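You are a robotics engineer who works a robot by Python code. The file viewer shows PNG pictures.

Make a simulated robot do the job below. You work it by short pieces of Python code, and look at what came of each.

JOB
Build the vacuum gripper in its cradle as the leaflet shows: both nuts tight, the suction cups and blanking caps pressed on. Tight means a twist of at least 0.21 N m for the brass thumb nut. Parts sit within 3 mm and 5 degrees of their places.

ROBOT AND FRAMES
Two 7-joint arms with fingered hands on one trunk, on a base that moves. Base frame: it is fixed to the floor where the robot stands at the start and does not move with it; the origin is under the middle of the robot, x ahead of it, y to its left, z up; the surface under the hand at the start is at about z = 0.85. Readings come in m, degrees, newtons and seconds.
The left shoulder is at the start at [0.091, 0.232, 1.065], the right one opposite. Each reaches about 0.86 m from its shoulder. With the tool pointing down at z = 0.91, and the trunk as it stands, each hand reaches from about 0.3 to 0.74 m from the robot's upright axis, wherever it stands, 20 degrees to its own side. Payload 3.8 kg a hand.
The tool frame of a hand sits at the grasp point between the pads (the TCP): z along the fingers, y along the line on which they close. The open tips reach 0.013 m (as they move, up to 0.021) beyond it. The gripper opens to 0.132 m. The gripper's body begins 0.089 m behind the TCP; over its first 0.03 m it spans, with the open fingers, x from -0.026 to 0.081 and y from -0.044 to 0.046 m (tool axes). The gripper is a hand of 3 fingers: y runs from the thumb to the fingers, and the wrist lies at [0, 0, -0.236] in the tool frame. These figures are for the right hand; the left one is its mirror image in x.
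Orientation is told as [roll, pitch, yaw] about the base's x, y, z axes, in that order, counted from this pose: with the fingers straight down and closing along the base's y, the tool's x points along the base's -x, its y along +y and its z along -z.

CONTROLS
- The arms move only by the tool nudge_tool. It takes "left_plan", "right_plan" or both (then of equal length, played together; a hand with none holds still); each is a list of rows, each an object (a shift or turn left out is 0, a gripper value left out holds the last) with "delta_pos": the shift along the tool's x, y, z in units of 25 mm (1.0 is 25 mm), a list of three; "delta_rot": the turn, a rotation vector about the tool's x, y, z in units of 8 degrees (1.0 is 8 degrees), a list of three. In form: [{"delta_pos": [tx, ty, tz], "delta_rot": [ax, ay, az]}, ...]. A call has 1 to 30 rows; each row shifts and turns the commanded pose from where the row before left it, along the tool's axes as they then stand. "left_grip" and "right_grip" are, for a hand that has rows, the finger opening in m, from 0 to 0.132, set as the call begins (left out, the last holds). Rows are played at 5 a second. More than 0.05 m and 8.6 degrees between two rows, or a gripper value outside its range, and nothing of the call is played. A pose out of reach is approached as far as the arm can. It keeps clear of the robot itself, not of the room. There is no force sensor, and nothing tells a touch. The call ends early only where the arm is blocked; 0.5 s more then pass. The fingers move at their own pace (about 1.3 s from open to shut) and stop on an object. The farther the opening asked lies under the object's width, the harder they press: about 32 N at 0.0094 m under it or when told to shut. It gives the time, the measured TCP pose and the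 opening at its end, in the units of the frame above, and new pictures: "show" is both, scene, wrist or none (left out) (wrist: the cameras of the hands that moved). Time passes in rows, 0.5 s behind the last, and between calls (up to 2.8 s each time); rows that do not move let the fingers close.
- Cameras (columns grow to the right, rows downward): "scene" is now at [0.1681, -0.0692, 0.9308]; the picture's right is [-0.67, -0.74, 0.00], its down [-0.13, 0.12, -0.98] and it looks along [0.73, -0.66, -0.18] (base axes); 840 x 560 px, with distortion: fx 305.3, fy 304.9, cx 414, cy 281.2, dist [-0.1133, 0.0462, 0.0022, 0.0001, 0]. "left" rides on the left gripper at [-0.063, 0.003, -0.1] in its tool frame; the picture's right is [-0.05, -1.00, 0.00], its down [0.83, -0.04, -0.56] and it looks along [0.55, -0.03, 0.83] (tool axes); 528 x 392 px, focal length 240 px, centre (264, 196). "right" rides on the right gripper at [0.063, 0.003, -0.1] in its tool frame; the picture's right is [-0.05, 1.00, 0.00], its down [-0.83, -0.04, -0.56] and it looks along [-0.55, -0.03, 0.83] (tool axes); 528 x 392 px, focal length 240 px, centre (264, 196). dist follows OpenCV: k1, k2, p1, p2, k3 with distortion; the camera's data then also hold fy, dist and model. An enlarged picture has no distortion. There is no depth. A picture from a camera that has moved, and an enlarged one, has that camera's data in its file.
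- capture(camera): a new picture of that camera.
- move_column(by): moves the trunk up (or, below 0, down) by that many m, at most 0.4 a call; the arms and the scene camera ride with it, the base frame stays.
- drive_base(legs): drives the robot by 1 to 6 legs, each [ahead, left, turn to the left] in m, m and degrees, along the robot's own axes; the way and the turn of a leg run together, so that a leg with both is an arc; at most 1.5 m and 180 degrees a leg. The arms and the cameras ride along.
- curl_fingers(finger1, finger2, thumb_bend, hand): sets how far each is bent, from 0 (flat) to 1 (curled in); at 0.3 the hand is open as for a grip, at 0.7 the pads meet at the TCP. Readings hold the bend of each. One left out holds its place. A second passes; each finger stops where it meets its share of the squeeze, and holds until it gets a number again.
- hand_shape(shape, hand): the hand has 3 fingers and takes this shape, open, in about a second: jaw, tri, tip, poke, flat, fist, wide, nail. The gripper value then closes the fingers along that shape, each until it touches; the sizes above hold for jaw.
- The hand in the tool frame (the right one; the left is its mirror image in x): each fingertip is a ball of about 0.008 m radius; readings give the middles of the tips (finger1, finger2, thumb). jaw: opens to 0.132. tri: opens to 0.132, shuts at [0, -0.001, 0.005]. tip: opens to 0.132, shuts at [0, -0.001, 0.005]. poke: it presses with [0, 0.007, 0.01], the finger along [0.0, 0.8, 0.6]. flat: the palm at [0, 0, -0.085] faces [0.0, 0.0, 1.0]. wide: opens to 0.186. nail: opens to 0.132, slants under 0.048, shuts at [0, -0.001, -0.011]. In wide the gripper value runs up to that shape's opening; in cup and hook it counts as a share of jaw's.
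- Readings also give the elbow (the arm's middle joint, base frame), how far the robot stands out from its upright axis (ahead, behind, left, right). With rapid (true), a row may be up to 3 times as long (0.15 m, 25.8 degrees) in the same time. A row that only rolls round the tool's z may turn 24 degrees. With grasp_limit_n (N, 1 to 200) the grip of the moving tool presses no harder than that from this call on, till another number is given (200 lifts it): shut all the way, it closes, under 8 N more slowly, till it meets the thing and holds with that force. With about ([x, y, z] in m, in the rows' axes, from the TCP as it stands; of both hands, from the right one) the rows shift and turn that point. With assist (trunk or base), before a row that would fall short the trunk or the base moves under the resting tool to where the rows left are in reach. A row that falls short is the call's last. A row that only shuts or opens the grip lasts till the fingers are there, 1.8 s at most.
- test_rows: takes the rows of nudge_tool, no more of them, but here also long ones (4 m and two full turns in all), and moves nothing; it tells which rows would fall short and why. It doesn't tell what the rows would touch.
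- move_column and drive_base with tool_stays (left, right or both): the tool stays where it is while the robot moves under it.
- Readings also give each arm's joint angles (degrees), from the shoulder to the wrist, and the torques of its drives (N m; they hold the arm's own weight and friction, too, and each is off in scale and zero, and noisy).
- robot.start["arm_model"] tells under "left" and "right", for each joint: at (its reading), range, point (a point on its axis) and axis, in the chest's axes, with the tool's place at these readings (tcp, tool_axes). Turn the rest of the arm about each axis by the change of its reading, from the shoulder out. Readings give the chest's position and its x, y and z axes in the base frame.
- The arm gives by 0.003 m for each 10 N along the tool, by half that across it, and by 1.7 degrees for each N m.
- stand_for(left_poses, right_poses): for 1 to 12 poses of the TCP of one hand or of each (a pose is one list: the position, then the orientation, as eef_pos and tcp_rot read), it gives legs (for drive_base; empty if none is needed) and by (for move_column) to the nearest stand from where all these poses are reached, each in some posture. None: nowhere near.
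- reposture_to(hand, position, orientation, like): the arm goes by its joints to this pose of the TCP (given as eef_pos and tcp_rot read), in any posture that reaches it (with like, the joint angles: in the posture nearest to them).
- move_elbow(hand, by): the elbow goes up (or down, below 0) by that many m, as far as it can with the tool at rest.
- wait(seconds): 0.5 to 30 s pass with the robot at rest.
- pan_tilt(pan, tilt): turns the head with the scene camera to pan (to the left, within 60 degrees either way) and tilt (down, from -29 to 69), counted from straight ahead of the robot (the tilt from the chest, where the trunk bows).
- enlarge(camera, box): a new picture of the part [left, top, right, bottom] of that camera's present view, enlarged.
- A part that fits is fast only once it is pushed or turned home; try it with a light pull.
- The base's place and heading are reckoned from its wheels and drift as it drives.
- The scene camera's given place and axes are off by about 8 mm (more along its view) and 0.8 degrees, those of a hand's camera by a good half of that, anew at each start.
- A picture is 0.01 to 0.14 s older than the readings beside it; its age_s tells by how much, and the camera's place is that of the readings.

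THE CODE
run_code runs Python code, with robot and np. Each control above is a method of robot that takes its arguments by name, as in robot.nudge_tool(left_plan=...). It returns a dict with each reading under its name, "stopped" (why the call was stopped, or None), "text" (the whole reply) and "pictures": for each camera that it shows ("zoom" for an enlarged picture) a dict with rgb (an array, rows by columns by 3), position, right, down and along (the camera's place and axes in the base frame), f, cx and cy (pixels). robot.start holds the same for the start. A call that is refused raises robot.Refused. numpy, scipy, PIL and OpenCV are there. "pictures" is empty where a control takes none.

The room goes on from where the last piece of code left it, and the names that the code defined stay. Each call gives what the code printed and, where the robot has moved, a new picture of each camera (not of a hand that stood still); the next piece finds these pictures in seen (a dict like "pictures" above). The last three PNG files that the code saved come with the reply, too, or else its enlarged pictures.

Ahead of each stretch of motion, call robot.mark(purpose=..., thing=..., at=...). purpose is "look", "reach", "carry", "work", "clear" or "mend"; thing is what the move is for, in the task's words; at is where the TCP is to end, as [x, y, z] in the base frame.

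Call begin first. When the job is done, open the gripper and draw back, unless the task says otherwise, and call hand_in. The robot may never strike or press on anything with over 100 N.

Request:
begin()

```text
The code runs in /workdir/runs/start0.
t: 0.0
left_eef_pos: [0.4379, -0.0071, 1.1235]
left_tcp_rot: [-0.1, -0.1, 0.0]
left_finger_gap: 0.1318
left_shape: jaw
left_bend: [0.3, 0.3, 0.3]
left_fingertips: [[-0.0118, 0.074, 0.0048], [0.0123, 0.0745, 0.0039], [-0.0003, -0.0748, 0.0041]]
left_joint angles: [147.4, 41.1, -67.2, 79.3, -61.2, 111.7, -10.5]
left_joint torques: [18.42, 3.73, 4.3, -1.03, -0.18, -0.1, -0.06]
left_elbow: [0.3631, 0.2538, 1.2377]
right_eef_pos: [0.2816, -0.3771, 1.1647]
right_tcp_rot: [0.0, 0.0, -0.1]
right_finger_gap: 0.1317
right_shape: jaw
right_bend: [0.3, 0.3, 0.3]
right_fingertips: [[0.0123, 0.0739, 0.0057], [-0.0117, 0.0745, 0.0046], [-0.0003, -0.0749, 0.0038]]
right_joint angles: [67.4, 146.7, -9.4, 103.0, -33.5, 109.7, 108.7]
right_joint torques: [1.03, 6.86, 3.13, -4.2, 0.01, 0.12, 0.04]
right_elbow: [0.0188, -0.4492, 1.2775]
trunk travel left (down, up): [-0.35, 0.132]
robot x, y, heading: [0.0019, 0.0012, 0.1]
stands out: [0.527, 0.28, 0.324, 0.525]
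chest position: [0.0467, -0.0005, 1.0489]
chest axes: [[0.874, 0.0, -0.4859], [0.0, 1.0, 0.0], [0.4859, 0.0, 0.874]]
head pan, tilt: [-42.1, 10.2]
at 0 s; pictures: scene, right, left
```

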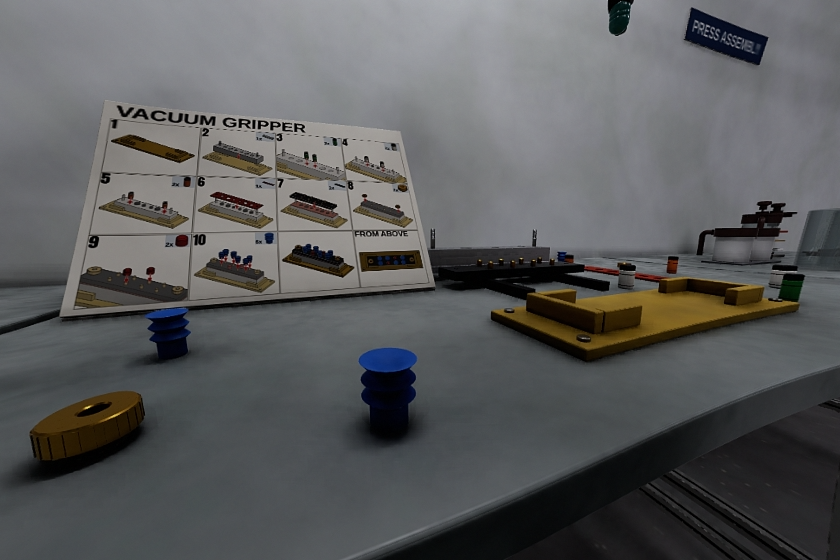

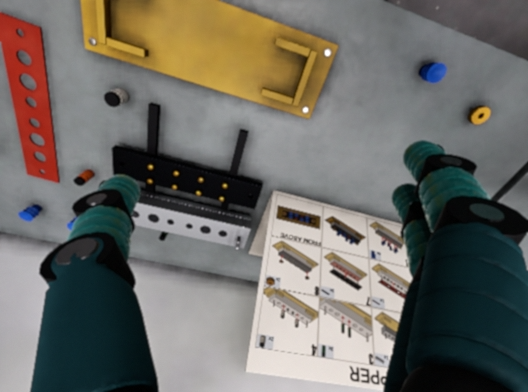

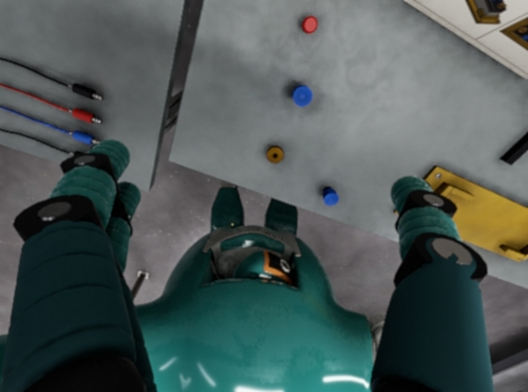

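```python
import json
from PIL import Image
print({k:(v if k not in('pictures','text') else '') for k,v in robot.start.items()})
for c,p in robot.start['pictures'].items(): print(c,{k:v for k,v in p.items() if k!='rgb'})
r=robot.enlarge(camera='scene',box=[60,90,270,230]); Image.fromarray(r['pictures']['zoom']['rgb']).save('z1.png')
print({k:v for k,v in r['pictures']['zoom'].items() if k!='rgb'}, r['pictures']['zoom']['rgb'].shape)
r=robot.enlarge(camera='scene',box=[240,110,450,250]); Image.fromarray(r['pictures']['zoom']['rgb']).save('z2.png')
r=robot.enlarge(camera='scene',box=[60,200,270,340]); Image.fromarray(r['pictures']['zoom']['rgb']).save('z3.png')
```

```text
{'stopped': None, 'text': '', 't': 0.0, 'left_eef_pos': [0.4379, -0.0071, 1.1235], 'left_tcp_rot': [-0.1, -0.1, 0.0], 'left_finger_gap': 0.1318, 'left_shape': 'jaw', 'left_bend': [0.3, 0.3, 0.3], 'left_fingertips': [[-0.0118, 0.074, 0.0048], [0.0123, 0.0745, 0.0039], [-0.0003, -0.0748, 0.0041]], 'left_joint angles': [147.4, 41.1, -67.2, 79.3, -61.2, 111.7, -10.5], 'left_joint torques': [18.42, 3.73, 4.3, -1.03, -0.18, -0.1, -0.06], 'left_elbow': [0.3631, 0.2538, 1.2377], 'right_eef_pos': [0.2816, -0.3771, 1.1647], 'right_tcp_rot': [0.0, 0.0, -0.1], 'right_finger_gap': 0.1317, 'right_shape': 'jaw', 'right_bend': [0.3, 0.3, 0.3], 'right_fingertips': [[0.0123, 0.0739, 0.0057], [-0.0117, 0.0745, 0.0046], [-0.0003, -0.0749, 0.0038]], 'right_joint angles': [67.4, 146.7, -9.4, 103.0, -33.5, 109.7, 108.7], 'right_joint torques': [1.03, 6.86, 3.13, -4.2, 0.01, 0.12, 0.04], 'right_elbow': [0.0188, -0.4492, 1.2775], 'trunk travel left (down, up)': [-0.35, 0.132], 'robot x, y, heading': [0.0019, 0.0012, 0.1], 'stands out': [0.527, 0.28, 0.324, 0.525], 'chest position': [0.0467, -0.0005, 1.0489], 'chest axes': [[0.874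, 0.0, -0.4859], [0.0, 1.0, 0.0], [0.4859, 0.0, 0.874]], 'head pan, tilt': [-42.1, 10.2], 'pictures': '', 'arm_model': {'left': {'at': [147.39, 41.08, -67.22, 79.3, -61.21, 111.66, -10.47], 'range': [[-66.0, 170.0], [-23.0, 147.0], [-147.0, 147.0], [2.0, 144.0], [-164.0, 164.0], [-115.0, 115.0], [-172.0, 172.0]], 'point': [[0.02, 0.1739, 0.0], [0.031, 0.2318, 0.0359], [0.0786, 0.2472, 0.1186], [0.1861, 0.2548, 0.3191], [0.1982, 0.1777, 0.3812], [0.1918, -0.0073, 0.4632], [0.2185, -0.0073, 0.4151]], 'axis': [[0.0, -0.9553, -0.2955], [-0.8424, -0.1593, 0.5148], [-0.4927, -0.1593, -0.8555], [0.8612, -0.2304, -0.4531], [0.0313, 0.9137, -0.4051], [0.8594, 0.1824, 0.4777], [-0.4859, 0.0003, 0.874]], 'slides': [False, False, False, False, False, False, False], 'tcp': [0.3067, -0.0073, 0.2566], 'tool_axes': [[-0.874, -0.0007, -0.4859], [-0.0004, 1.0, -0.0006], [0.4859, -0.0003, -0.874]]}, 'right': {'at': [67.4, 146.68, -9.43, 103.04, -33.47, 109.7, 108.7], 'range': [[-66.0, 170.0], [-23.0, 147.0], [-147.0, 147.0], [2.0, 144.0], [-164.0, 164.0], [-115.0, 115.0], [-172.0, 172.0]], 'point': [[0.02, -0.1739, 0.0], [0.0388, -0.2392, 0.012], [-0.0179, -0.3035, 0.0566], [-0.1358, -0.449, 0.1861], [-0.0908, -0.4385, 0.2744], [0.0338, -0.3775, 0.4218], [0.0605, -0.3775, 0.3737]], 'axis': [[0.0, -0.9553, 0.2955], [-0.3843, -0.2728, -0.882], [-0.5871, -0.6651, 0.4615], [-0.6399, 0.7305, 0.2386], [0.6155, 0.3013, 0.7282], [-0.28, 0.9473, -0.1553], [0.4861, 0.0004, -0.8739]], 'slides': [False, False, False, False, False, False, False], 'tcp': [0.1487, -0.3774, 0.2153], 'tool_axes': [[-0.8739, 0.0003, -0.4861], [0.0001, 1.0, 0.0005], [0.4861, 0.0004, -0.8739]]}}}
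scene {'position': array([ 0.1681, -0.0692,  0.9308]), 'right': array([-0.6699, -0.7425,  0.    ]), 'down': array([-0.1316,  0.1187, -0.9842]), 'along': array([ 0.7307, -0.6593, -0.1772]), 'f': 305.3, 'cx': 414.0, 'cy': 281.2, 'fy': 304.9, 'dist': array([-1.133e-01,  4.620e-02,  2.200e-03,  1.000e-04,  0.000e+00]), 'model': 'radial', 'age_s': 0.044}
right {'position': array([ 0.2176, -0.374 ,  1.2654]), 'right': array([5.110e-02, 9.987e-01, 3.000e-04]), 'down': array([ 0.8315, -0.0427,  0.554 ]), 'along': array([ 0.5532, -0.0281, -0.8326]), 'f': 239.7, 'cx': 264.0, 'cy': 196.0, 'age_s': 0.044}
left {'position': array([ 0.501 , -0.0052,  1.2249]), 'right': array([ 0.0525, -0.9986,  0.0011]), 'down': array([-0.8304, -0.0431,  0.5555]), 'along': array([-0.5546, -0.0301, -0.8315]), 'f': 239.7, 'cx': 264.0, 'cy': 196.0, 'age_s': 0.034}
{'position': array([ 0.1681, -0.0692,  0.9308]), 'right': array([-0.6699, -0.7425,  0.    ]), 'down': array([-0.1316,  0.1187, -0.9842]), 'along': array([ 0.7307, -0.6593, -0.1772]), 'f': 1112.4, 'cx': 1379.6, 'cy': 756.2, 'age_s': 0.044} (564, 840, 3)
at 0 s; pictures: z1.png, z2.png, z3.png
```

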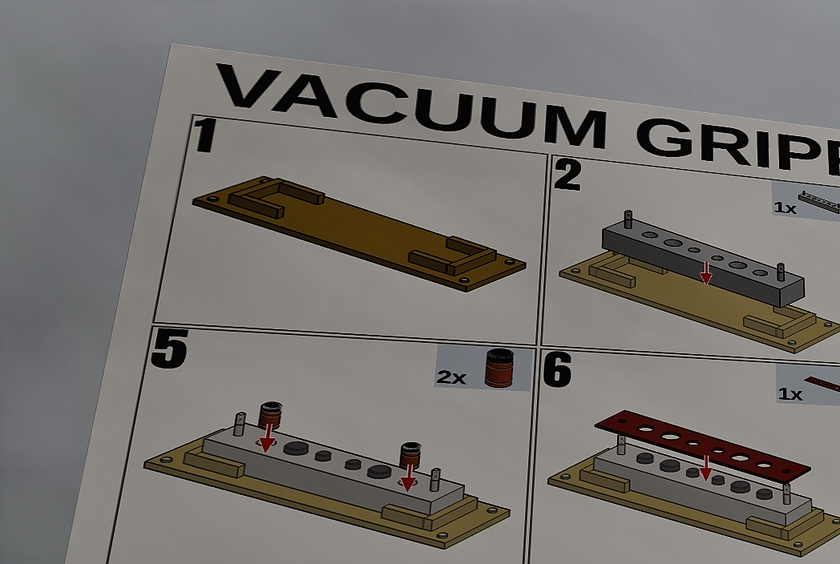

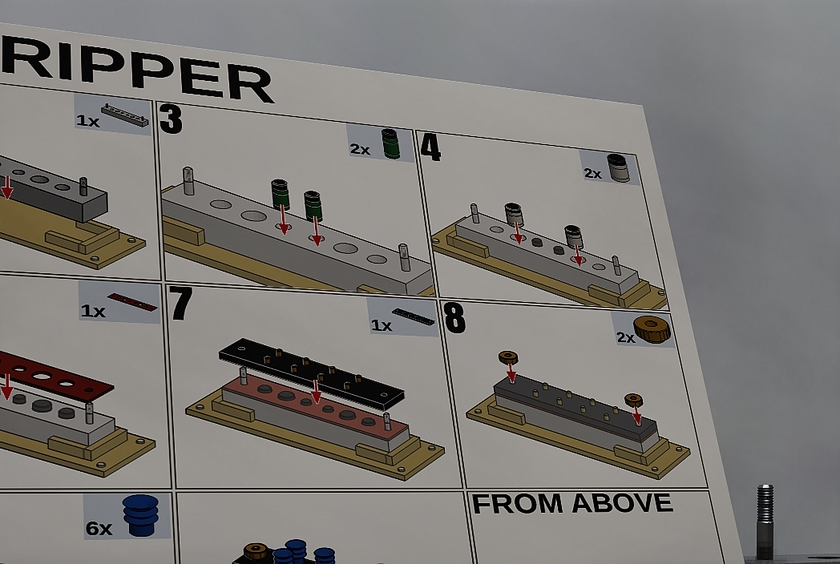

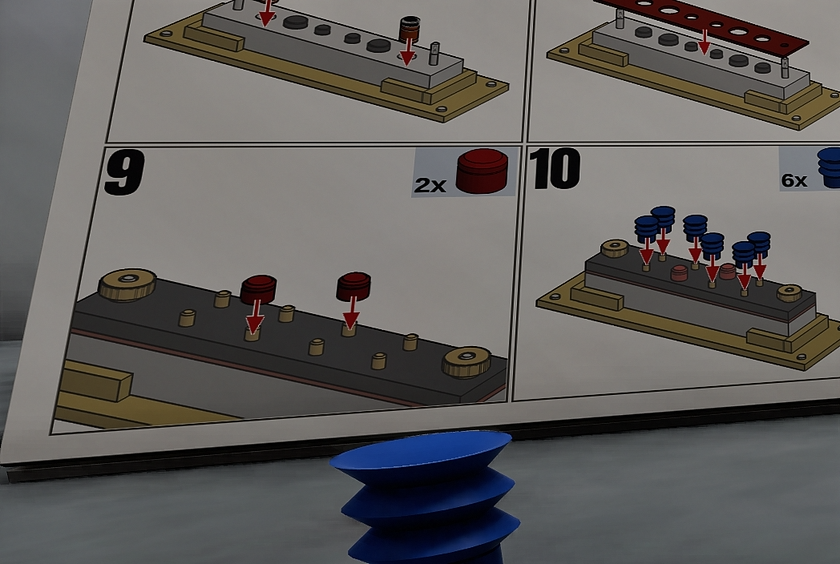

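```python
def zoom(cam,box,name=None):
    r=robot.enlarge(camera=cam,box=[int(b) for b in box]); p=r['pictures']['zoom']
    if name: Image.fromarray(p['rgb']).save(name)
    return p
zoom('scene',[275,215,440,305],'z1.png')
zoom('scene',[350,225,440,290],'z2.png')
zoom('scene',[420,210,630,320],'z3.png')
```

```text
at 0 s; pictures: z1.png, z2.png, z3.png
```

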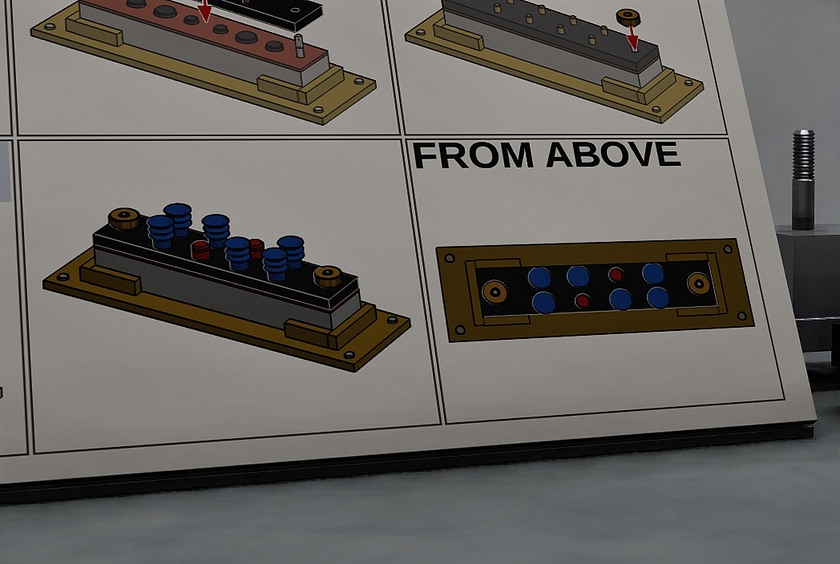

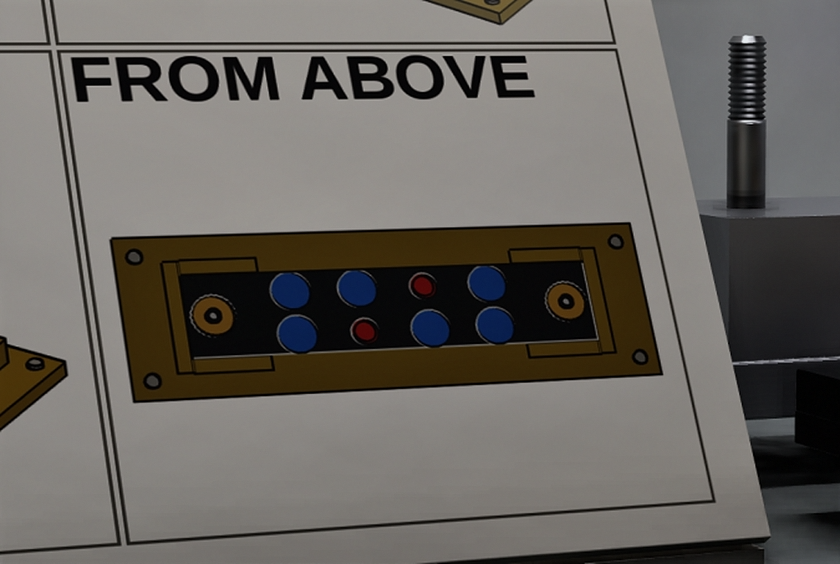

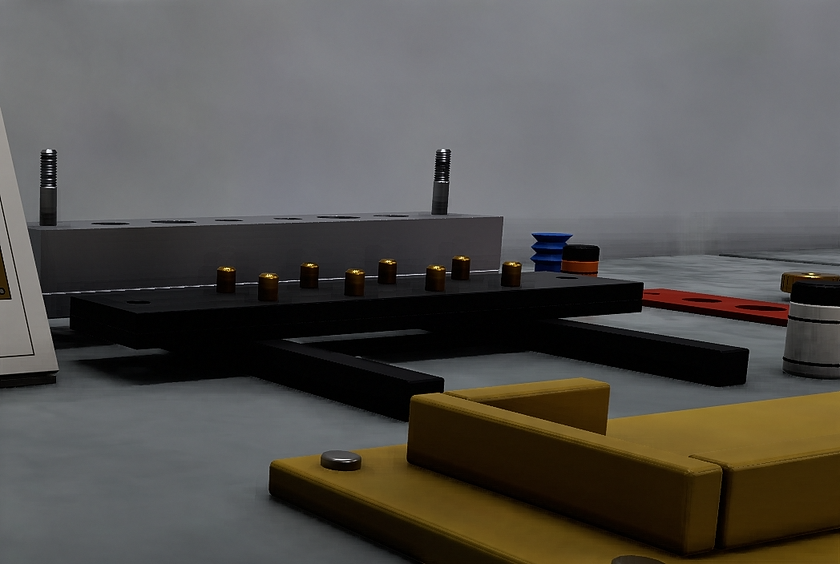

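```python
zoom('scene',[600,190,840,330],'z1.png')
zoom('right',[0,0,264,260],'z2.png')
zoom('right',[60,100,270,260],'z3.png')
```

```text
at 0 s; pictures: z1.png, z2.png, z3.png
```

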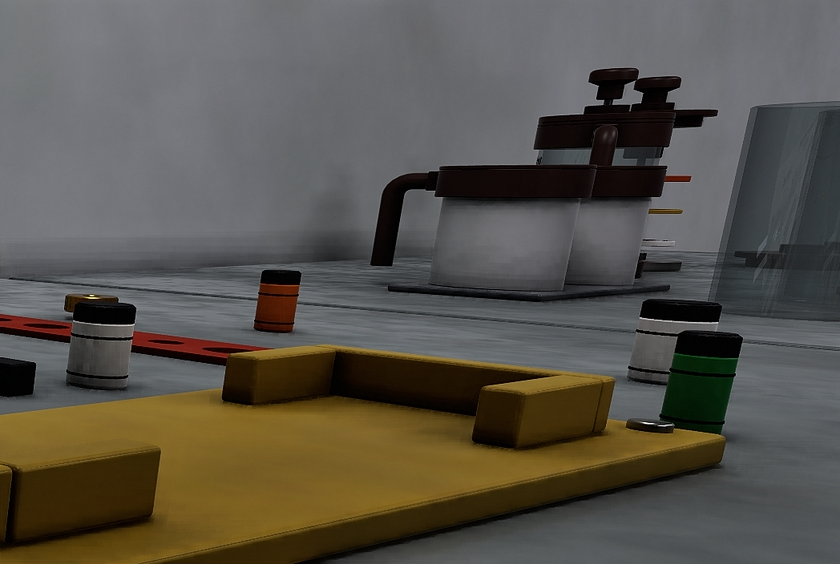

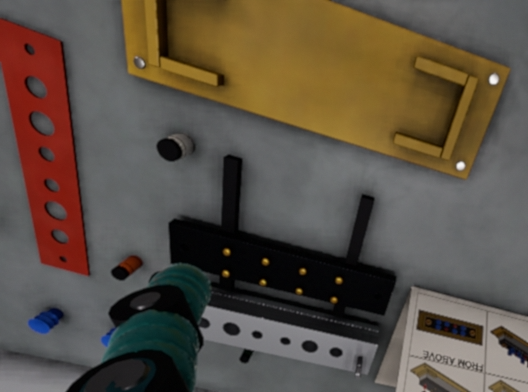

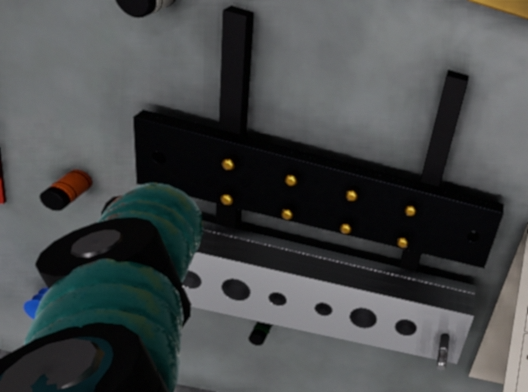

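```python
import cv2
from scipy.spatial.transform import Rotation as Rot
np.set_printoptions(precision=4,suppress=True,linewidth=150)
def camR(p):
    R=np.array([p['right'],p['down'],p['along']],float).T
    U,S,Vt=np.linalg.svd(R); return U@Vt
def proj(p,X):
    X=np.asarray(X,float); sh=X.shape[:-1]
    Y=(X.reshape(-1,3)-p['position'])@camR(p)
    z=np.maximum(Y[:,2],1e-6); x=Y[:,0]/z; y=Y[:,1]/z
    if p.get('dist') is not None:
        k1,k2,p1,p2,k3=p['dist']; r2=x*x+y*y; d=1+k1*r2+k2*r2*r2+k3*r2**3
        x,y=x*d+2*p1*x*y+p2*(r2+2*x*x), y*d+p1*(r2+2*y*y)+2*p2*x*y
    uv=np.stack([p['cx']+p['f']*x,p['cy']+p.get('fy',p['f'])*y],1)
    uv[Y[:,2]<=0]=-1e4
    return uv.reshape(sh+(2,))
def ray(p,u,v):
    x=(u-p['cx'])/p['f']; y=(v-p['cy'])/p.get('fy',p['f'])
    if p.get('dist') is not None:
        q=cv2.undistortPointsIter(np.array([[[x,y]]],float),np.eye(3),np.array(p['dist'],float),None,None,(3,50,1e-9))[0,0]; x,y=q
    d=camR(p)@np.array([x,y,1.]); return d/np.linalg.norm(d)
def onz(p,u,v,z):
    d=ray(p,u,v); o=np.array(p['position']); return o+d*(z-o[2])/d[2]
def tri(obs):
    A=np.zeros((3,3));b=np.zeros(3)
    for p,u,v in obs:
        d=ray(p,u,v);M=np.eye(3)-np.outer(d,d);A+=M;b+=M@np.array(p['position'])
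    X=np.linalg.solve(A,b)
    return X,[np.round(proj(p,X)-[u,v],1) for p,u,v in obs]
def ortho(p,x0,x1,y0,y1,z,s=0.001,grid=0.05,name=None):
    # up = +x , left = +y
    xs=np.arange(x1,x0,-s); ys=np.arange(y1,y0,-s)
    G=np.stack(np.meshgrid(xs,ys,indexing='ij')+[np.full((len(xs),len(ys)),z)] if isinstance(np.meshgrid(xs,ys),list) else list(np.meshgrid(xs,ys,indexing='ij'))+[np.full((len(xs),len(ys)),z)],-1)
    uv=proj(p,G).astype(np.float32)
    im=cv2.remap(np.ascontiguousarray(p['rgb']),uv[...,0],uv[...,1],cv2.INTER_CUBIC)
    if grid:
        for x in np.arange(np.ceil(x0/grid)*grid,x1,grid):
            r=int(round((x1-x)/s)); cv2.line(im,(0,r),(8,r),(255,255,0),1); cv2.putText(im,'%.2f'%x,(10,r+4),0,0.4,(255,255,0),1)
            for y in np.arange(np.ceil(y0/grid)*grid,y1,grid):
                c=int(round((y1-y)/s)); cv2.drawMarker(im,(c,r),(0,255,255),cv2.MARKER_CROSS,5,1)
        for y in np.arange(np.ceil(y0/grid)*grid,y1,grid):
            c=int(round((y1-y)/s)); cv2.putText(im,'%.2f'%y,(c-18,12),0,0.4,(255,255,0),1)
    if name: Image.fromarray(im).save(name)
    return im
P0=robot.start['pictures']
ortho(P0['right'],0.0,0.8,-0.85,0.25,0.85,0.001,0.1,'z1.png');
ortho(P0['left'],0.0,0.8,-0.85,0.25,0.85,0.001,0.1,'z2.png');
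ortho(P0['scene'],0.0,0.8,-0.85,0.25,0.85,0.001,0.1,'z3.png');
```

```text
at 0 s; pictures: z1.png, z2.png, z3.png
```

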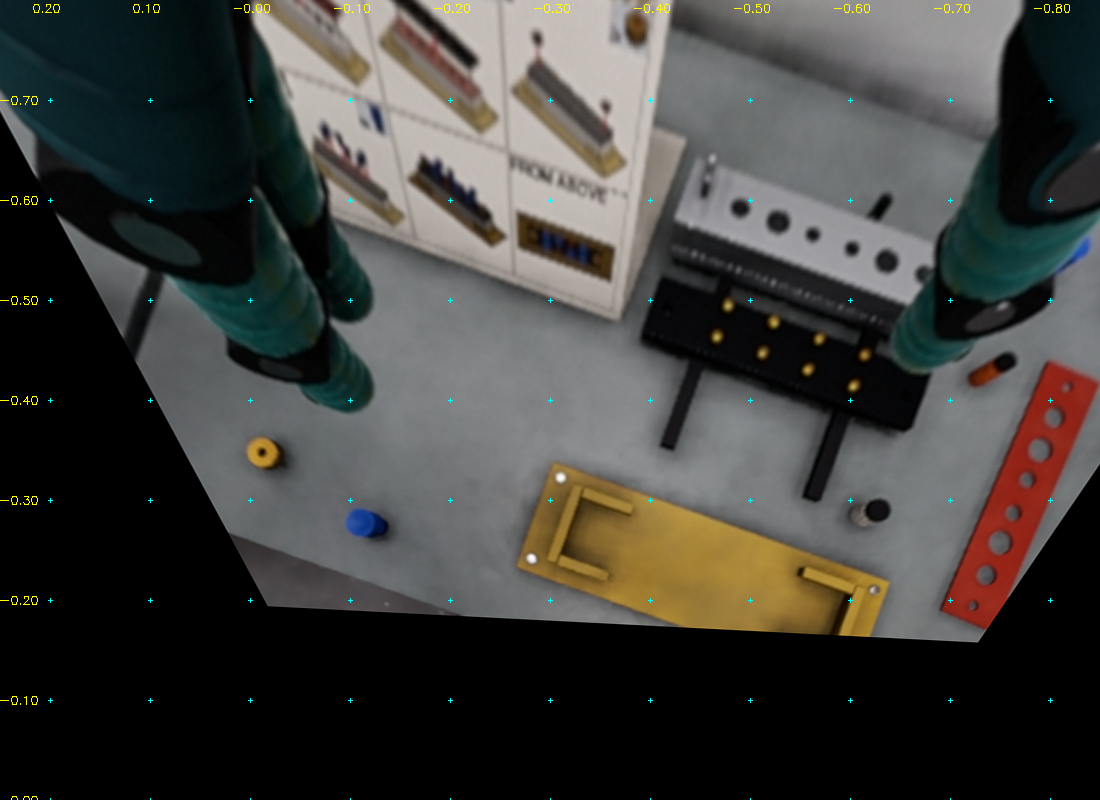

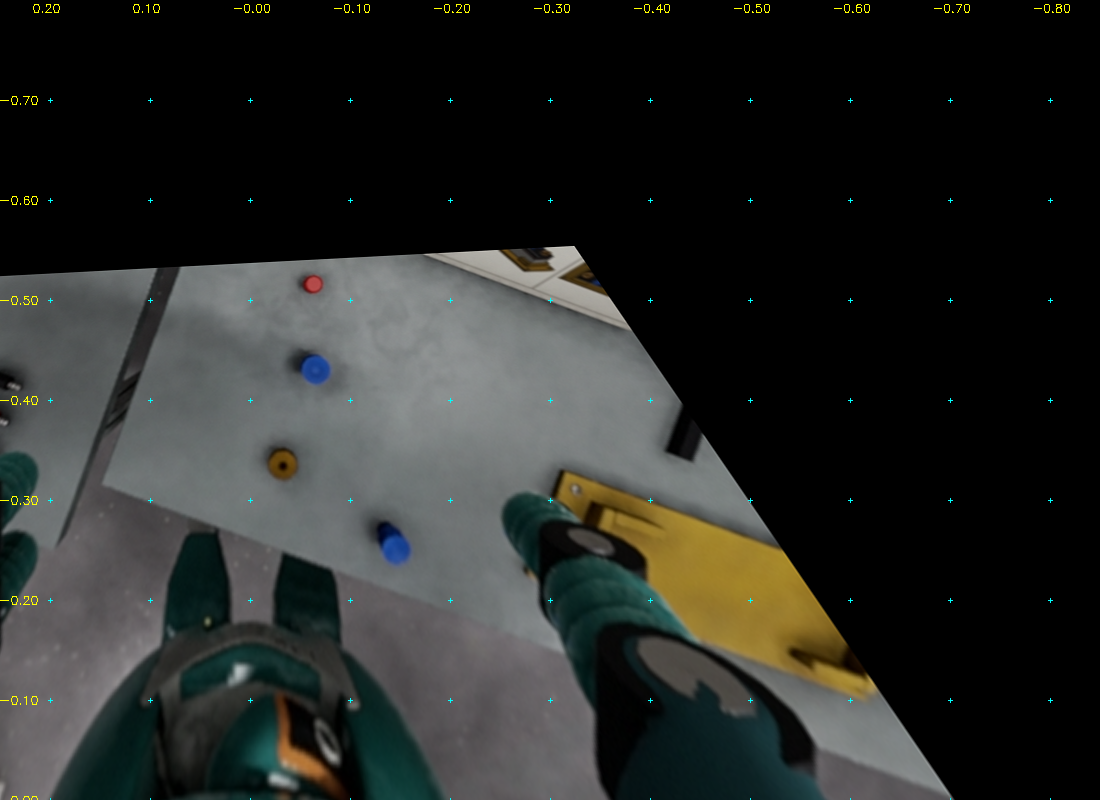

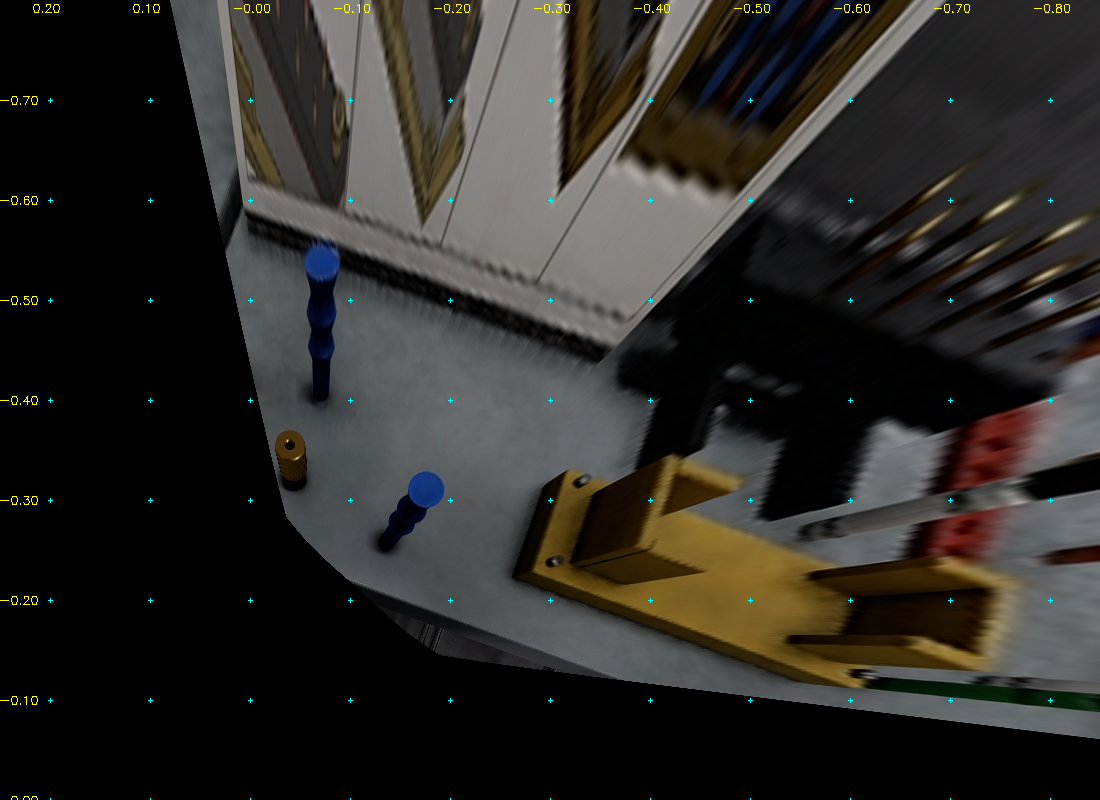

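```python
robot.mark(purpose='look',thing='parts on the bench',at=robot.start['right_eef_pos'])
r=robot.pan_tilt(pan=-60,tilt=12)
S1=r['pictures']['scene']
print(r['text'])
zoom('scene',[380,220,620,340],'z1.png')
zoom('scene',[580,220,840,360],'z2.png')
```

```text
t: 1.1
left_eef_pos: [0.4379, -0.0071, 1.1235]
left_tcp_rot: [-0.1, -0.1, 0.0]
left_finger_gap: 0.1318
left_shape: jaw
left_bend: [0.3, 0.3, 0.3]
left_fingertips: [[-0.0118, 0.074, 0.0048], [0.0123, 0.0745, 0.0039], [-0.0003, -0.0748, 0.0041]]
left_joint angles: [147.4, 41.1, -67.2, 79.3, -61.2, 111.7, -10.5]
left_joint torques: [19.08, 3.89, 4.47, -0.89, -0.18, -0.07, -0.05]
left_elbow: [0.3631, 0.2538, 1.2377]
right_eef_pos: [0.2816, -0.3771, 1.1647]
right_tcp_rot: [0.0, 0.0, -0.1]
right_finger_gap: 0.1317
right_shape: jaw
right_bend: [0.3, 0.3, 0.3]
right_fingertips: [[0.0123, 0.0739, 0.0057], [-0.0117, 0.0745, 0.0046], [-0.0003, -0.0749, 0.0038]]
right_joint angles: [67.4, 146.7, -9.4, 103.0, -33.5, 109.7, 108.7]
right_joint torques: [1.0, 6.91, 3.07, -4.13, -0.01, 0.11, 0.05]
right_elbow: [0.0188, -0.4492, 1.2775]
trunk travel left (down, up): [-0.35, 0.132]
robot x, y, heading: [0.0019, 0.0012, 0.1]
stands out: [0.527, 0.28, 0.324, 0.525]
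chest position: [0.0467, -0.0005, 1.0489]
chest axes: [[0.874, 0.0, -0.4859], [0.0, 1.0, 0.0], [0.4859, 0.0, 0.874]]
head pan, tilt: [-34.4, 12.0]
cut short: leg 1
at 1 s; pictures: scene, z1.png, z2.png
```

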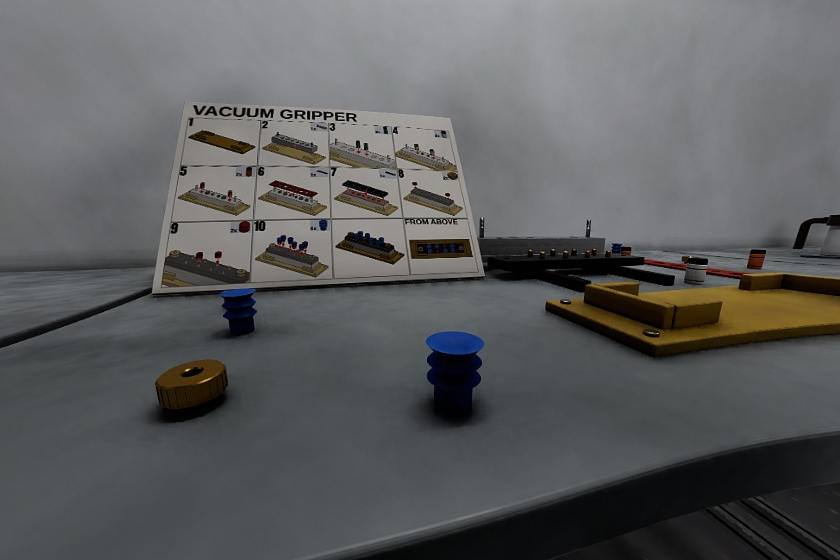

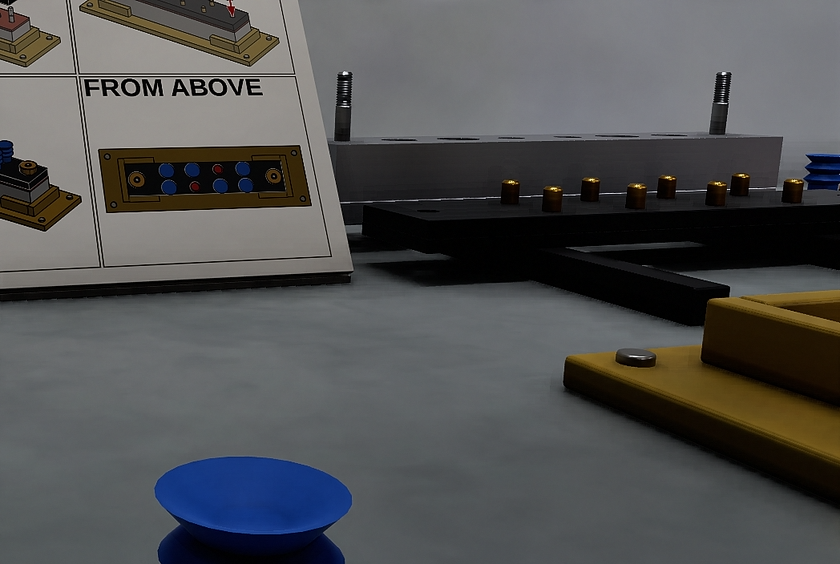

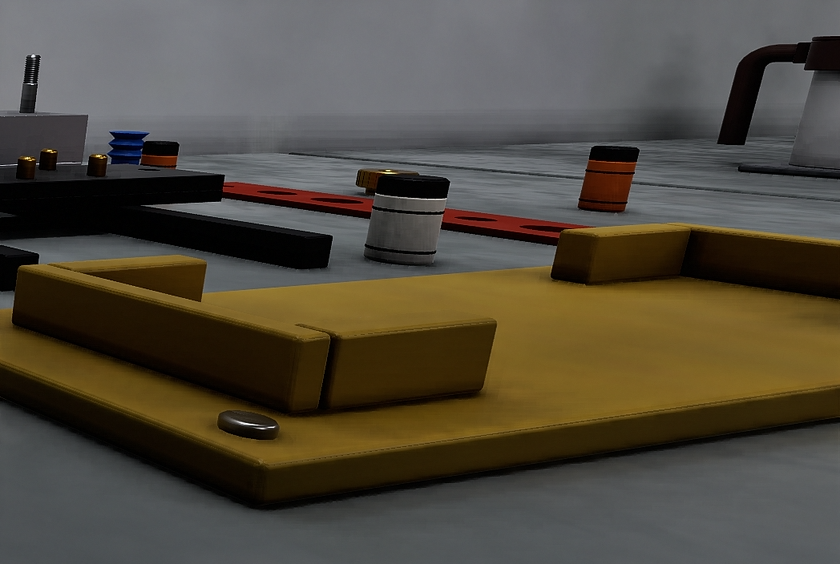

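```python
print({k:v for k,v in S1.items() if k!='rgb'})
print(r['stopped'], [k for k in r])
print({k:v for k,v in seen['scene'].items() if k!='rgb'})
print([m for m in dir(robot) if not m.startswith('_')])
help(robot.pan_tilt)
```

```text
{'position': array([ 0.1767, -0.0585,  0.9275]), 'right': array([-0.5655, -0.8247,  0.    ]), 'down': array([-0.1717,  0.1177, -0.9781]), 'along': array([ 0.8066, -0.5531, -0.2082]), 'f': 305.3, 'cx': 414.0, 'cy': 281.2, 'fy': 304.9, 'dist': array([-0.1133,  0.0462,  0.0022,  0.0001,  0.    ]), 'model': 'radial', 'age_s': 0.036}
None ['stopped', 'text', 't', 'left_eef_pos', 'left_tcp_rot', 'left_finger_gap', 'left_shape', 'left_bend', 'left_fingertips', 'left_joint angles', 'left_joint torques', 'left_elbow', 'right_eef_pos', 'right_tcp_rot', 'right_finger_gap', 'right_shape', 'right_bend', 'right_fingertips', 'right_joint angles', 'right_joint torques', 'right_elbow', 'trunk travel left (down, up)', 'robot x, y, heading', 'stands out', 'chest position', 'chest axes', 'head pan, tilt', 'cut short', 'pictures']
{'position': array([ 0.1767, -0.0585,  0.9275]), 'right': array([-0.5655, -0.8247,  0.    ]), 'down': array([-0.1717,  0.1177, -0.9781]), 'along': array([ 0.8066, -0.5531, -0.2082]), 'f': 305.3, 'cx': 414.0, 'cy': 281.2, 'fy': 304.9, 'dist': array([-0.1133,  0.0462,  0.0022,  0.0001,  0.    ]), 'model': 'radial', 'age_s': 0.036}
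['Refused', 'start']
Help on function call in module __main__:

call(**given)
at 1 s; pictures: none, as the robot has not moved
```

```python
robot.mark(purpose='look',thing='room for the base along the bench',at=robot.start['right_eef_pos'])
r=robot.pan_tilt(pan=-34,tilt=50)
S2=r['pictures']['scene']
print(r['head pan, tilt'],r.get('cut short'),{k:v for k,v in S2.items() if k!='rgb'})
im=S2['rgb'].astype(float)/255
Image.fromarray((im**0.55*255).astype('uint8')).save('z1.png')
```

```text
[-23.0, 50.0] leg 1 {'position': array([ 0.1685, -0.0327,  0.8631]), 'right': array([-0.3907, -0.9205,  0.    ]), 'down': array([-0.7049,  0.2992, -0.6431]), 'along': array([ 0.592 , -0.2513, -0.7658]), 'f': 305.3, 'cx': 414.0, 'cy': 281.2, 'fy': 304.9, 'dist': array([-0.1133,  0.0462,  0.0022,  0.0001,  0.    ]), 'model': 'radial', 'age_s': 0.045}
at 3 s; pictures: scene, z1.png
```

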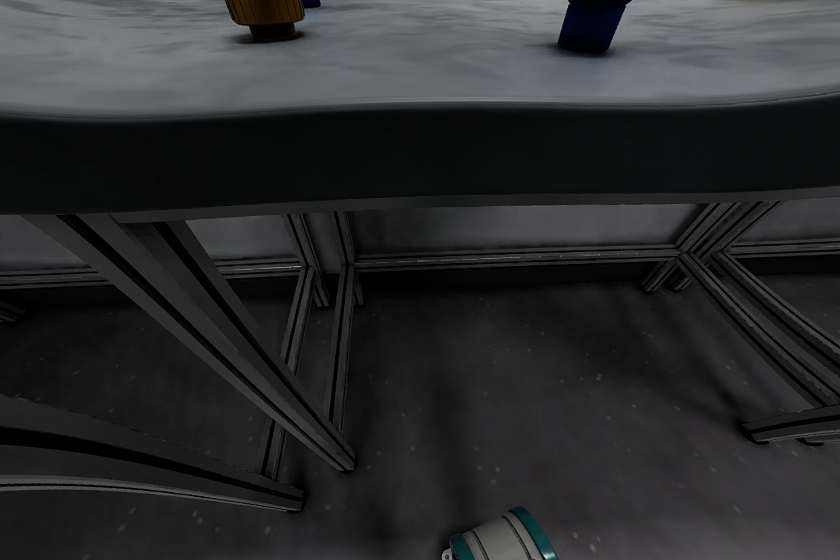

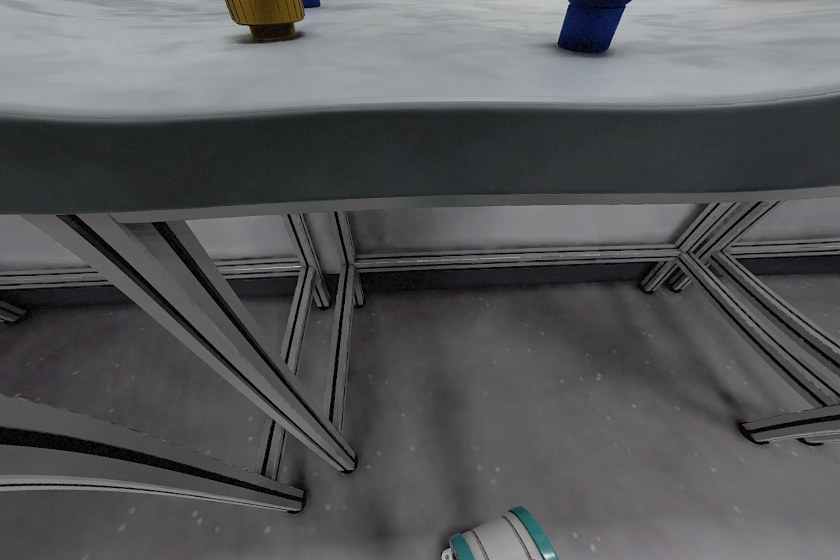

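```python
for uv in [(347,465),(297,503),(750,432),(648,289),(360,303)]: print(uv,onz(S2,*uv,0.0))
print('wheel',onz(S2,500,530,0.1))
# cradle bolts in right cam
R0=P0['right'];L0=P0['left'];S0=P0['scene']
for uv in [(327,52.5),(305,109.5),(93,41.5)]: print('bolt',onz(R0,*uv,0.86))
print(tri([(R0,327,52.5),(S0,583,338)]))
print(tri([(R0,305,109.5),(S0,509.5,310.5),(L0,438,175.5)]))
print(tri([(R0,481,115.5),(S0,94,408),(L0,275,155)]))
print(tri([(R0,432,72),(S0,388,359),(L0,332,198)]))
print('edge',onz(L0,169,160,0.85),onz(L0,380,231,0.85),onz(R0,400,7,0.85),onz(R0,525,55,0.85))
print(robot.start['text'])
```

```text
(347, 465) [0.3458 0.0753 0.    ]
(297, 503) [0.3114 0.2087 0.    ]
(750, 432) [-0.0139 -0.9509  0.    ]
(648, 289) [ 0.4525 -1.1246 -0.    ]
(360, 303) [ 0.8179 -0.1033  0.    ]
wheel [ 0.0908 -0.1873  0.1   ]
bolt [ 0.2416 -0.2835  0.86  ]
bolt [ 0.3204 -0.3119  0.86  ]
bolt [ 0.2111 -0.6169  0.86  ]
(array([ 0.2376, -0.284 ,  0.8569]), [array([-0.6, -3.3]), array([-6.6, -1.8])])
(array([ 0.3155, -0.3157,  0.8577]), [array([-2.4, -3.3]), array([-5.6, -4.4]), array([-1.8, -0.5])])
(array([ 0.3409, -0.0338,  0.863 ]), [array([-6.3, -1.7]), array([-35.6,  -5.2]), array([ 1.1, -0. ])])
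(array([ 0.2694, -0.1381,  0.877 ]), [array([-2.8, -2.4]), array([-13.2,  -4. ]), array([0.3, 0.7])])
edge [0.3164 0.1472 0.85  ] [ 0.1758 -0.265   0.85  ] [ 0.1936 -0.1867  0.85  ] [0.2606 0.015  0.85  ]
t: 0.0
left_eef_pos: [0.4379, -0.0071, 1.1235]
left_tcp_rot: [-0.1, -0.1, 0.0]
left_finger_gap: 0.1318
left_shape: jaw
left_bend: [0.3, 0.3, 0.3]
left_fingertips: [[-0.0118, 0.074, 0.0048], [0.0123, 0.0745, 0.0039], [-0.0003, -0.0748, 0.0041]]
left_joint angles: [147.4, 41.1, -67.2, 79.3, -61.2, 111.7, -10.5]
left_joint torques: [18.42, 3.73, 4.3, -1.03, -0.18, -0.1, -0.06]
left_elbow: [0.3631, 0.2538, 1.2377]
right_eef_pos: [0.2816, -0.3771, 1.1647]
right_tcp_rot: [0.0, 0.0, -0.1]
right_finger_gap: 0.1317
right_shape: jaw
right_bend: [0.3, 0.3, 0.3]
right_fingertips: [[0.0123, 0.0739, 0.0057], [-0.0117, 0.0745, 0.0046], [-0.0003, -0.0749, 0.0038]]
right_joint angles: [67.4, 146.7, -9.4, 103.0, -33.5, 109.7, 108.7]
right_joint torques: [1.03, 6.86, 3.13, -4.2, 0.01, 0.12, 0.04]
right_elbow: [0.0188, -0.4492, 1.2775]
trunk travel left (down, up): [-0.35, 0.132]
robot x, y, heading: [0.0019, 0.0012, 0.1]
stands out: [0.527, 0.28, 0.324, 0.525]
chest position: [0.0467, -0.0005, 1.0489]
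chest axes: [[0.874, 0.0, -0.4859], [0.0, 1.0, 0.0], [0.4859, 0.0, 0.874]]
head pan, tilt: [-42.1, 10.2]
at 3 s; pictures: none, as the robot has not moved
```

```python
TH=np.radians(-18.9)
def uvw(X,th=None):
    th=TH if th is None else th
    X=np.array(X,float); c,s=np.cos(th),np.sin(th)
    return np.array([c*X[0]+s*X[1],-s*X[0]+c*X[1],X[2]])
for n,(u,v,z) in dict(studL=(237,247,0.93),hole1=(222.5,234,0.9),hole3=(170,222,0.9),hole4=(188.5,226.5,0.9),barb1=(223.5,186,0.89),barb4=(150.5,166,0.89),barb5=(220.5,199,0.89),white=(112,99,0.88),orange=(80,181,0.88),cup=(25,215,0.88),cup2=(72,224,0.88),gask1=(20,32,0.852),gask2=(42,171,0.852),green=(162,237,0.88)).items():
    print(n,uvw(onz(R0,u,v,z)))
for n,(u,v,z) in dict(cap=(310,24,0.86),cup=(302,96,0.88),nut=(275,155,0.865),cup2=(332,198,0.88)).items(): print(n,uvw(onz(L0,u,v,z)))
AM=robot.start['arm_model']
def fk(hand,q,full=False):
    m=AM[hand]; R=np.eye(3); t=np.zeros(3); pts=[];axs=[]
    for i in range(7):
        a=np.array(m['axis'][i]);a=a/np.linalg.norm(a); p=np.array(m['point'][i])
        pts.append(R@p+t); axs.append(R@a)
        Ri=Rot.from_rotvec(a*np.radians(q[i]-m['at'][i])).as_matrix()
        t=R@(p-Ri@p)+t; R=R@Ri
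    P=R@np.array(m['tcp'])+t; T=R@np.array(m['tool_axes']).T
    return (P,T,np.array(pts),np.array(axs)) if full else (P,T)
for h in('left','right'):
    P,T,pts,axs=fk(h,AM[h]['at'],True); print(h,np.linalg.norm(np.diff(pts,axis=0),axis=1), np.linalg.norm(pts[3]-pts[1]),np.linalg.norm(pts[5]-pts[3]))
    P,T,pts,axs=fk(h,[0,0,0,0,0,0,0],True); print(pts,axs,P,T)
```

```text
studL [ 0.6714 -0.2397  0.93  ]
hole1 [ 0.6739 -0.2723  0.9   ]
hole3 [ 0.671  -0.3777  0.9   ]
hole4 [ 0.6727 -0.3414  0.9   ]
barb1 [ 0.5664 -0.2918  0.89  ]
barb4 [ 0.5611 -0.4212  0.89  ]
barb5 [ 0.5964 -0.292   0.89  ]
white [ 0.4667 -0.4838  0.88  ]
orange [ 0.6352 -0.5498  0.88  ]
cup [ 0.7522 -0.6682  0.88  ]
cup2 [ 0.7517 -0.5798  0.88  ]
gask1 [ 0.4174 -0.6186  0.852 ]
gask2 [ 0.6537 -0.6369  0.852 ]
green [ 0.7378 -0.3969  0.88  ]
cap [0.5084 0.1087 0.86  ]
cup [0.4322 0.084  0.88  ]
nut [0.3335 0.0806 0.865 ]
cup2 [ 0.3023 -0.0404  0.88  ]
left [0.069  0.0967 0.2276 0.0997 0.2025 0.055 ] 0.3237085880850244 0.2991549932727181
[[ 0.02    0.1739  0.    ]
 [ 0.02    0.2429 -0.    ]
 [ 0.02    0.2429 -0.0967]
 [ 0.0496  0.2429 -0.3224]
 [ 0.0199  0.2429 -0.4176]
 [ 0.0199  0.2429 -0.6201]
 [ 0.02    0.243  -0.6751]] [[ 0.     -0.9553 -0.2955]
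 [ 1.     -0.0001  0.    ]
 [-0.      0.      1.    ]
 [-0.     -1.      0.    ]
 [-0.0001  0.      1.    ]
 [-0.     -1.      0.0001]
 [ 0.      0.0001  1.    ]] [ 0.02    0.2429 -0.8565] [[ 0.      1.     -0.    ]
 [ 1.     -0.0001 -0.0001]
 [-0.0001 -0.     -1.    ]]
right [0.069  0.0966 0.2277 0.0997 0.2024 0.055 ] 0.3237468301003116 0.29904999582009695
[[ 0.02   -0.1739  0.    ]
 [ 0.02   -0.2429  0.    ]
 [ 0.02   -0.2429 -0.0966]
 [ 0.0496 -0.2429 -0.3224]
 [ 0.02   -0.2428 -0.4175]
 [ 0.02   -0.2428 -0.6199]
 [ 0.0201 -0.2428 -0.675 ]] [[ 0.     -0.9553  0.2955]
 [-1.      0.     -0.    ]
 [-0.      0.0001 -1.    ]
 [-0.0001 -1.     -0.    ]
 [ 0.0001  0.     -1.    ]
 [-0.     -1.     -0.    ]
 [ 0.      0.     -1.    ]] [ 0.0201 -0.2429 -0.8563] [[-0.0001  1.      0.    ]
 [ 1.      0.0001  0.    ]
 [ 0.      0.     -1.    ]]
at 3 s; pictures: none, as the robot has not moved
```

```python
from scipy.optimize import least_squares
R00=np.diag([-1.,1,-1])
def Rtool(rpy): return Rot.from_euler('xyz',rpy,degrees=True).as_matrix()@R00
def rpy_of(R): return Rot.from_matrix(R@R00.T).as_euler('xyz',degrees=True)
def ik(hand,P,R,chestP,chestR,q0=None,n=12,seed=0):
    Pc=chestR.T@(np.array(P)-chestP); Rc=chestR.T@R
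    rng=np.array(AM[hand]['range']); mid=rng.mean(1); half=(rng[:,1]-rng[:,0])/2
    def f(q):
        p,T=fk(hand,q)
        return np.r_[(p-Pc)*100,Rot.from_matrix(T@Rc.T).as_rotvec()*30,0.05*((q-mid)/half)**3]
    out=[];rs=np.random.RandomState(seed)
    starts=[np.clip(q0,rng[:,0]+1,rng[:,1]-1)] if q0 is not None else [mid+half*rs.uniform(-.7,.7,7) for _ in range(n)]
    for s in starts:
        o=least_squares(f,s,bounds=(rng[:,0],rng[:,1]),x_scale=30,max_nfev=60)
        e=np.linalg.norm(o.fun[:6]); out.append((e,o.x))
    out.sort(key=lambda a:a[0]); return out
cP=np.array(r['chest position']); cR=np.array(r['chest axes']).T
print(cR.T@(np.array(r['right_eef_pos'])-cP))
for name,P in dict(cradle=[0.33,0,0.9],cradleHi=[0.33,0,1.0],cradleL=[0.33,0.12,0.93],body=[0.64,0,0.9],cup=[0.7,-0.25,0.88]).items():
    for yaw in(-90,0,90,180):
        e,q=ik('right',P,Rtool([0,0,yaw]),cP,cR,q0=np.array([70,90,-10,90,-60,90,100-yaw*0.7 if yaw!=180 else -60]))[0]
        print(name,yaw,round(e,2),q.round(0),(cR@fk('right',q,True)[2][3]+cP).round(2))
def pose_uv(u,v,z,yaw):
    c,s=np.cos(TH),np.sin(TH); return [c*u-s*v,s*u+c*v,z,0,0,yaw+np.degrees(TH)]
print(robot.stand_for(right_poses=[pose_uv(0.362,-0.36,0.9,90),pose_uv(0.672,-0.36,0.9,90),pose_uv(0.672,-0.36,0.98,90),pose_uv(0.752,-0.67,0.88,0),pose_uv(0.74,-0.4,0.88,0)],left_poses=[pose_uv(0.362,-0.36,0.9,90),pose_uv(0.5,0.1,0.87,0)])['text'])
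```

```text
[ 0.149  -0.3766  0.2153]
cradle -90 22.46 [  5. 147.  15. 144.   5.  12. 172.] [ 0.21 -0.41  1.27]
cradle 0 1.26 [ 170.   39. -120.  122.  -45.   49.  172.] [ 0.3  -0.24  1.31]
cradle 90 0.0 [134.  45. -79. 125. -72.  82. 108.] [ 0.39 -0.29  1.17]
cradle 180 0.0 [133.  45. -78. 125. -72.  83.  18.] [ 0.39 -0.29  1.16]
cradleHi -90 24.52 [ 23. 147.  10. 142.   8.  25. 172.] [ 0.15 -0.42  1.3 ]
cradleHi 0 1.12 [ 170.   49. -106.  116.  -42.   70.  172.] [ 0.29 -0.28  1.32]
cradleHi 90 0.0 [143.  48. -72. 117. -59.  91. 102.] [ 0.37 -0.3   1.22]
cradleHi 180 0.0 [142.  48. -71. 117. -59.  91.  13.] [ 0.37 -0.3   1.21]
cradleL -90 0.0 [157.  26. -96. 102. 126. -69.  97.] [ 0.34 -0.16  1.26]
cradleL 0 0.89 [ 170.   22. -112.  100.  -36.   58.  172.] [ 0.29 -0.14  1.3 ]
cradleL 90 0.0 [141.  25. -78. 102. -69.  85. 106.] [ 0.39 -0.17  1.18]
cradleL 180 0.0 [140.  25. -77. 102. -69.  86.  17.] [ 0.39 -0.17  1.18]
body -90 14.44 [ 129.   13. -147.    2.  -11.   97.  172.] [ 0.4  -0.14  1.07]
body 0 0.0 [129.  25. -82.  43. -79.  93. 135.] [ 0.41 -0.19  1.11]
body 90 0.0 [128.  25. -80.  42. -81.  94.  45.] [ 0.41 -0.19  1.11]
body 180 0.0 [127.  25. -78.  42. -83.  95. -45.] [ 0.41 -0.19  1.11]
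cup -90 3.24 [ 123.   31. -147.    2.  -17.   96.  172.] [ 0.42 -0.24  1.07]
cup 0 0.0 [118.  44. -72.  35. -90.  96. 107.] [ 0.41 -0.31  1.09]
cup 90 0.0 [122.  45. -87.  35. -78.  92.  16.] [ 0.41 -0.31  1.1 ]
cup 180 0.0 [119.  44. -74.  35. -88.  95. -73.] [ 0.41 -0.31  1.09]
legs: [[-0.075, -0.375, 0.0]]
by: 0.0
at 3 s; pictures: scene
```

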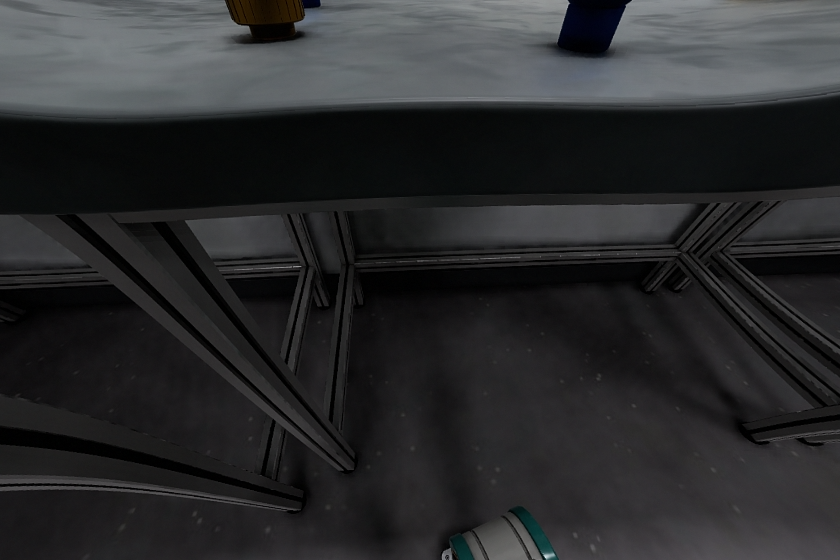

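```python
robot.mark(purpose='reach',thing='stand before the cradle',at=[0.155,-0.777,1.165])
r=robot.pan_tilt(pan=-12,tilt=8)
S3=r['pictures']['scene']; print(r['head pan, tilt'],r.get('cut short'))
r=robot.drive_base(legs=[[-0.127,-0.40,0]])
print(r['text'])
ST=r
```

```text
[-12.1, 8.0] None
t: 8.4
left_eef_pos: [0.3055, -0.4066, 1.1241]
left_tcp_rot: [0.0, 0.0, -0.3]
left_finger_gap: 0.1318
left_shape: jaw
left_bend: [0.3, 0.3, 0.3]
left_fingertips: [[-0.0118, 0.074, 0.0048], [0.0123, 0.0745, 0.0039], [-0.0003, -0.0748, 0.0041]]
left_joint angles: [147.4, 41.1, -67.2, 79.3, -61.2, 111.7, -10.5]
left_joint torques: [18.64, 4.11, 4.72, -0.78, -0.21, -0.01, -0.14]
left_elbow: [0.232, -0.1463, 1.2363]
right_eef_pos: [0.1463, -0.7756, 1.1646]
right_tcp_rot: [0.0, 0.0, -0.4]
right_finger_gap: 0.1317
right_shape: jaw
right_bend: [0.3, 0.3, 0.3]
right_fingertips: [[0.0123, 0.0739, 0.0057], [-0.0117, 0.0745, 0.0046], [-0.0003, -0.0749, 0.0038]]
right_joint angles: [67.4, 146.7, -9.4, 103.0, -33.5, 109.7, 108.7]
right_joint torques: [0.8, 7.06, 3.04, -4.2, 0.01, 0.13, 0.04]
right_elbow: [-0.1186, -0.8436, 1.2771]
trunk travel left (down, up): [-0.35, 0.132]
robot x, y, heading: [-0.1345, -0.398, -0.5]
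stands out: [0.526, 0.28, 0.324, 0.525]
chest position: [-0.0862, -0.3963, 1.0479]
chest axes: [[0.8741, -0.0057, -0.4858], [0.0067, 1.0, 0.0002], [0.4858, -0.0034, 0.8741]]
head pan, tilt: [-12.1, 8.0]
at 8 s; pictures: scene, right, left
```

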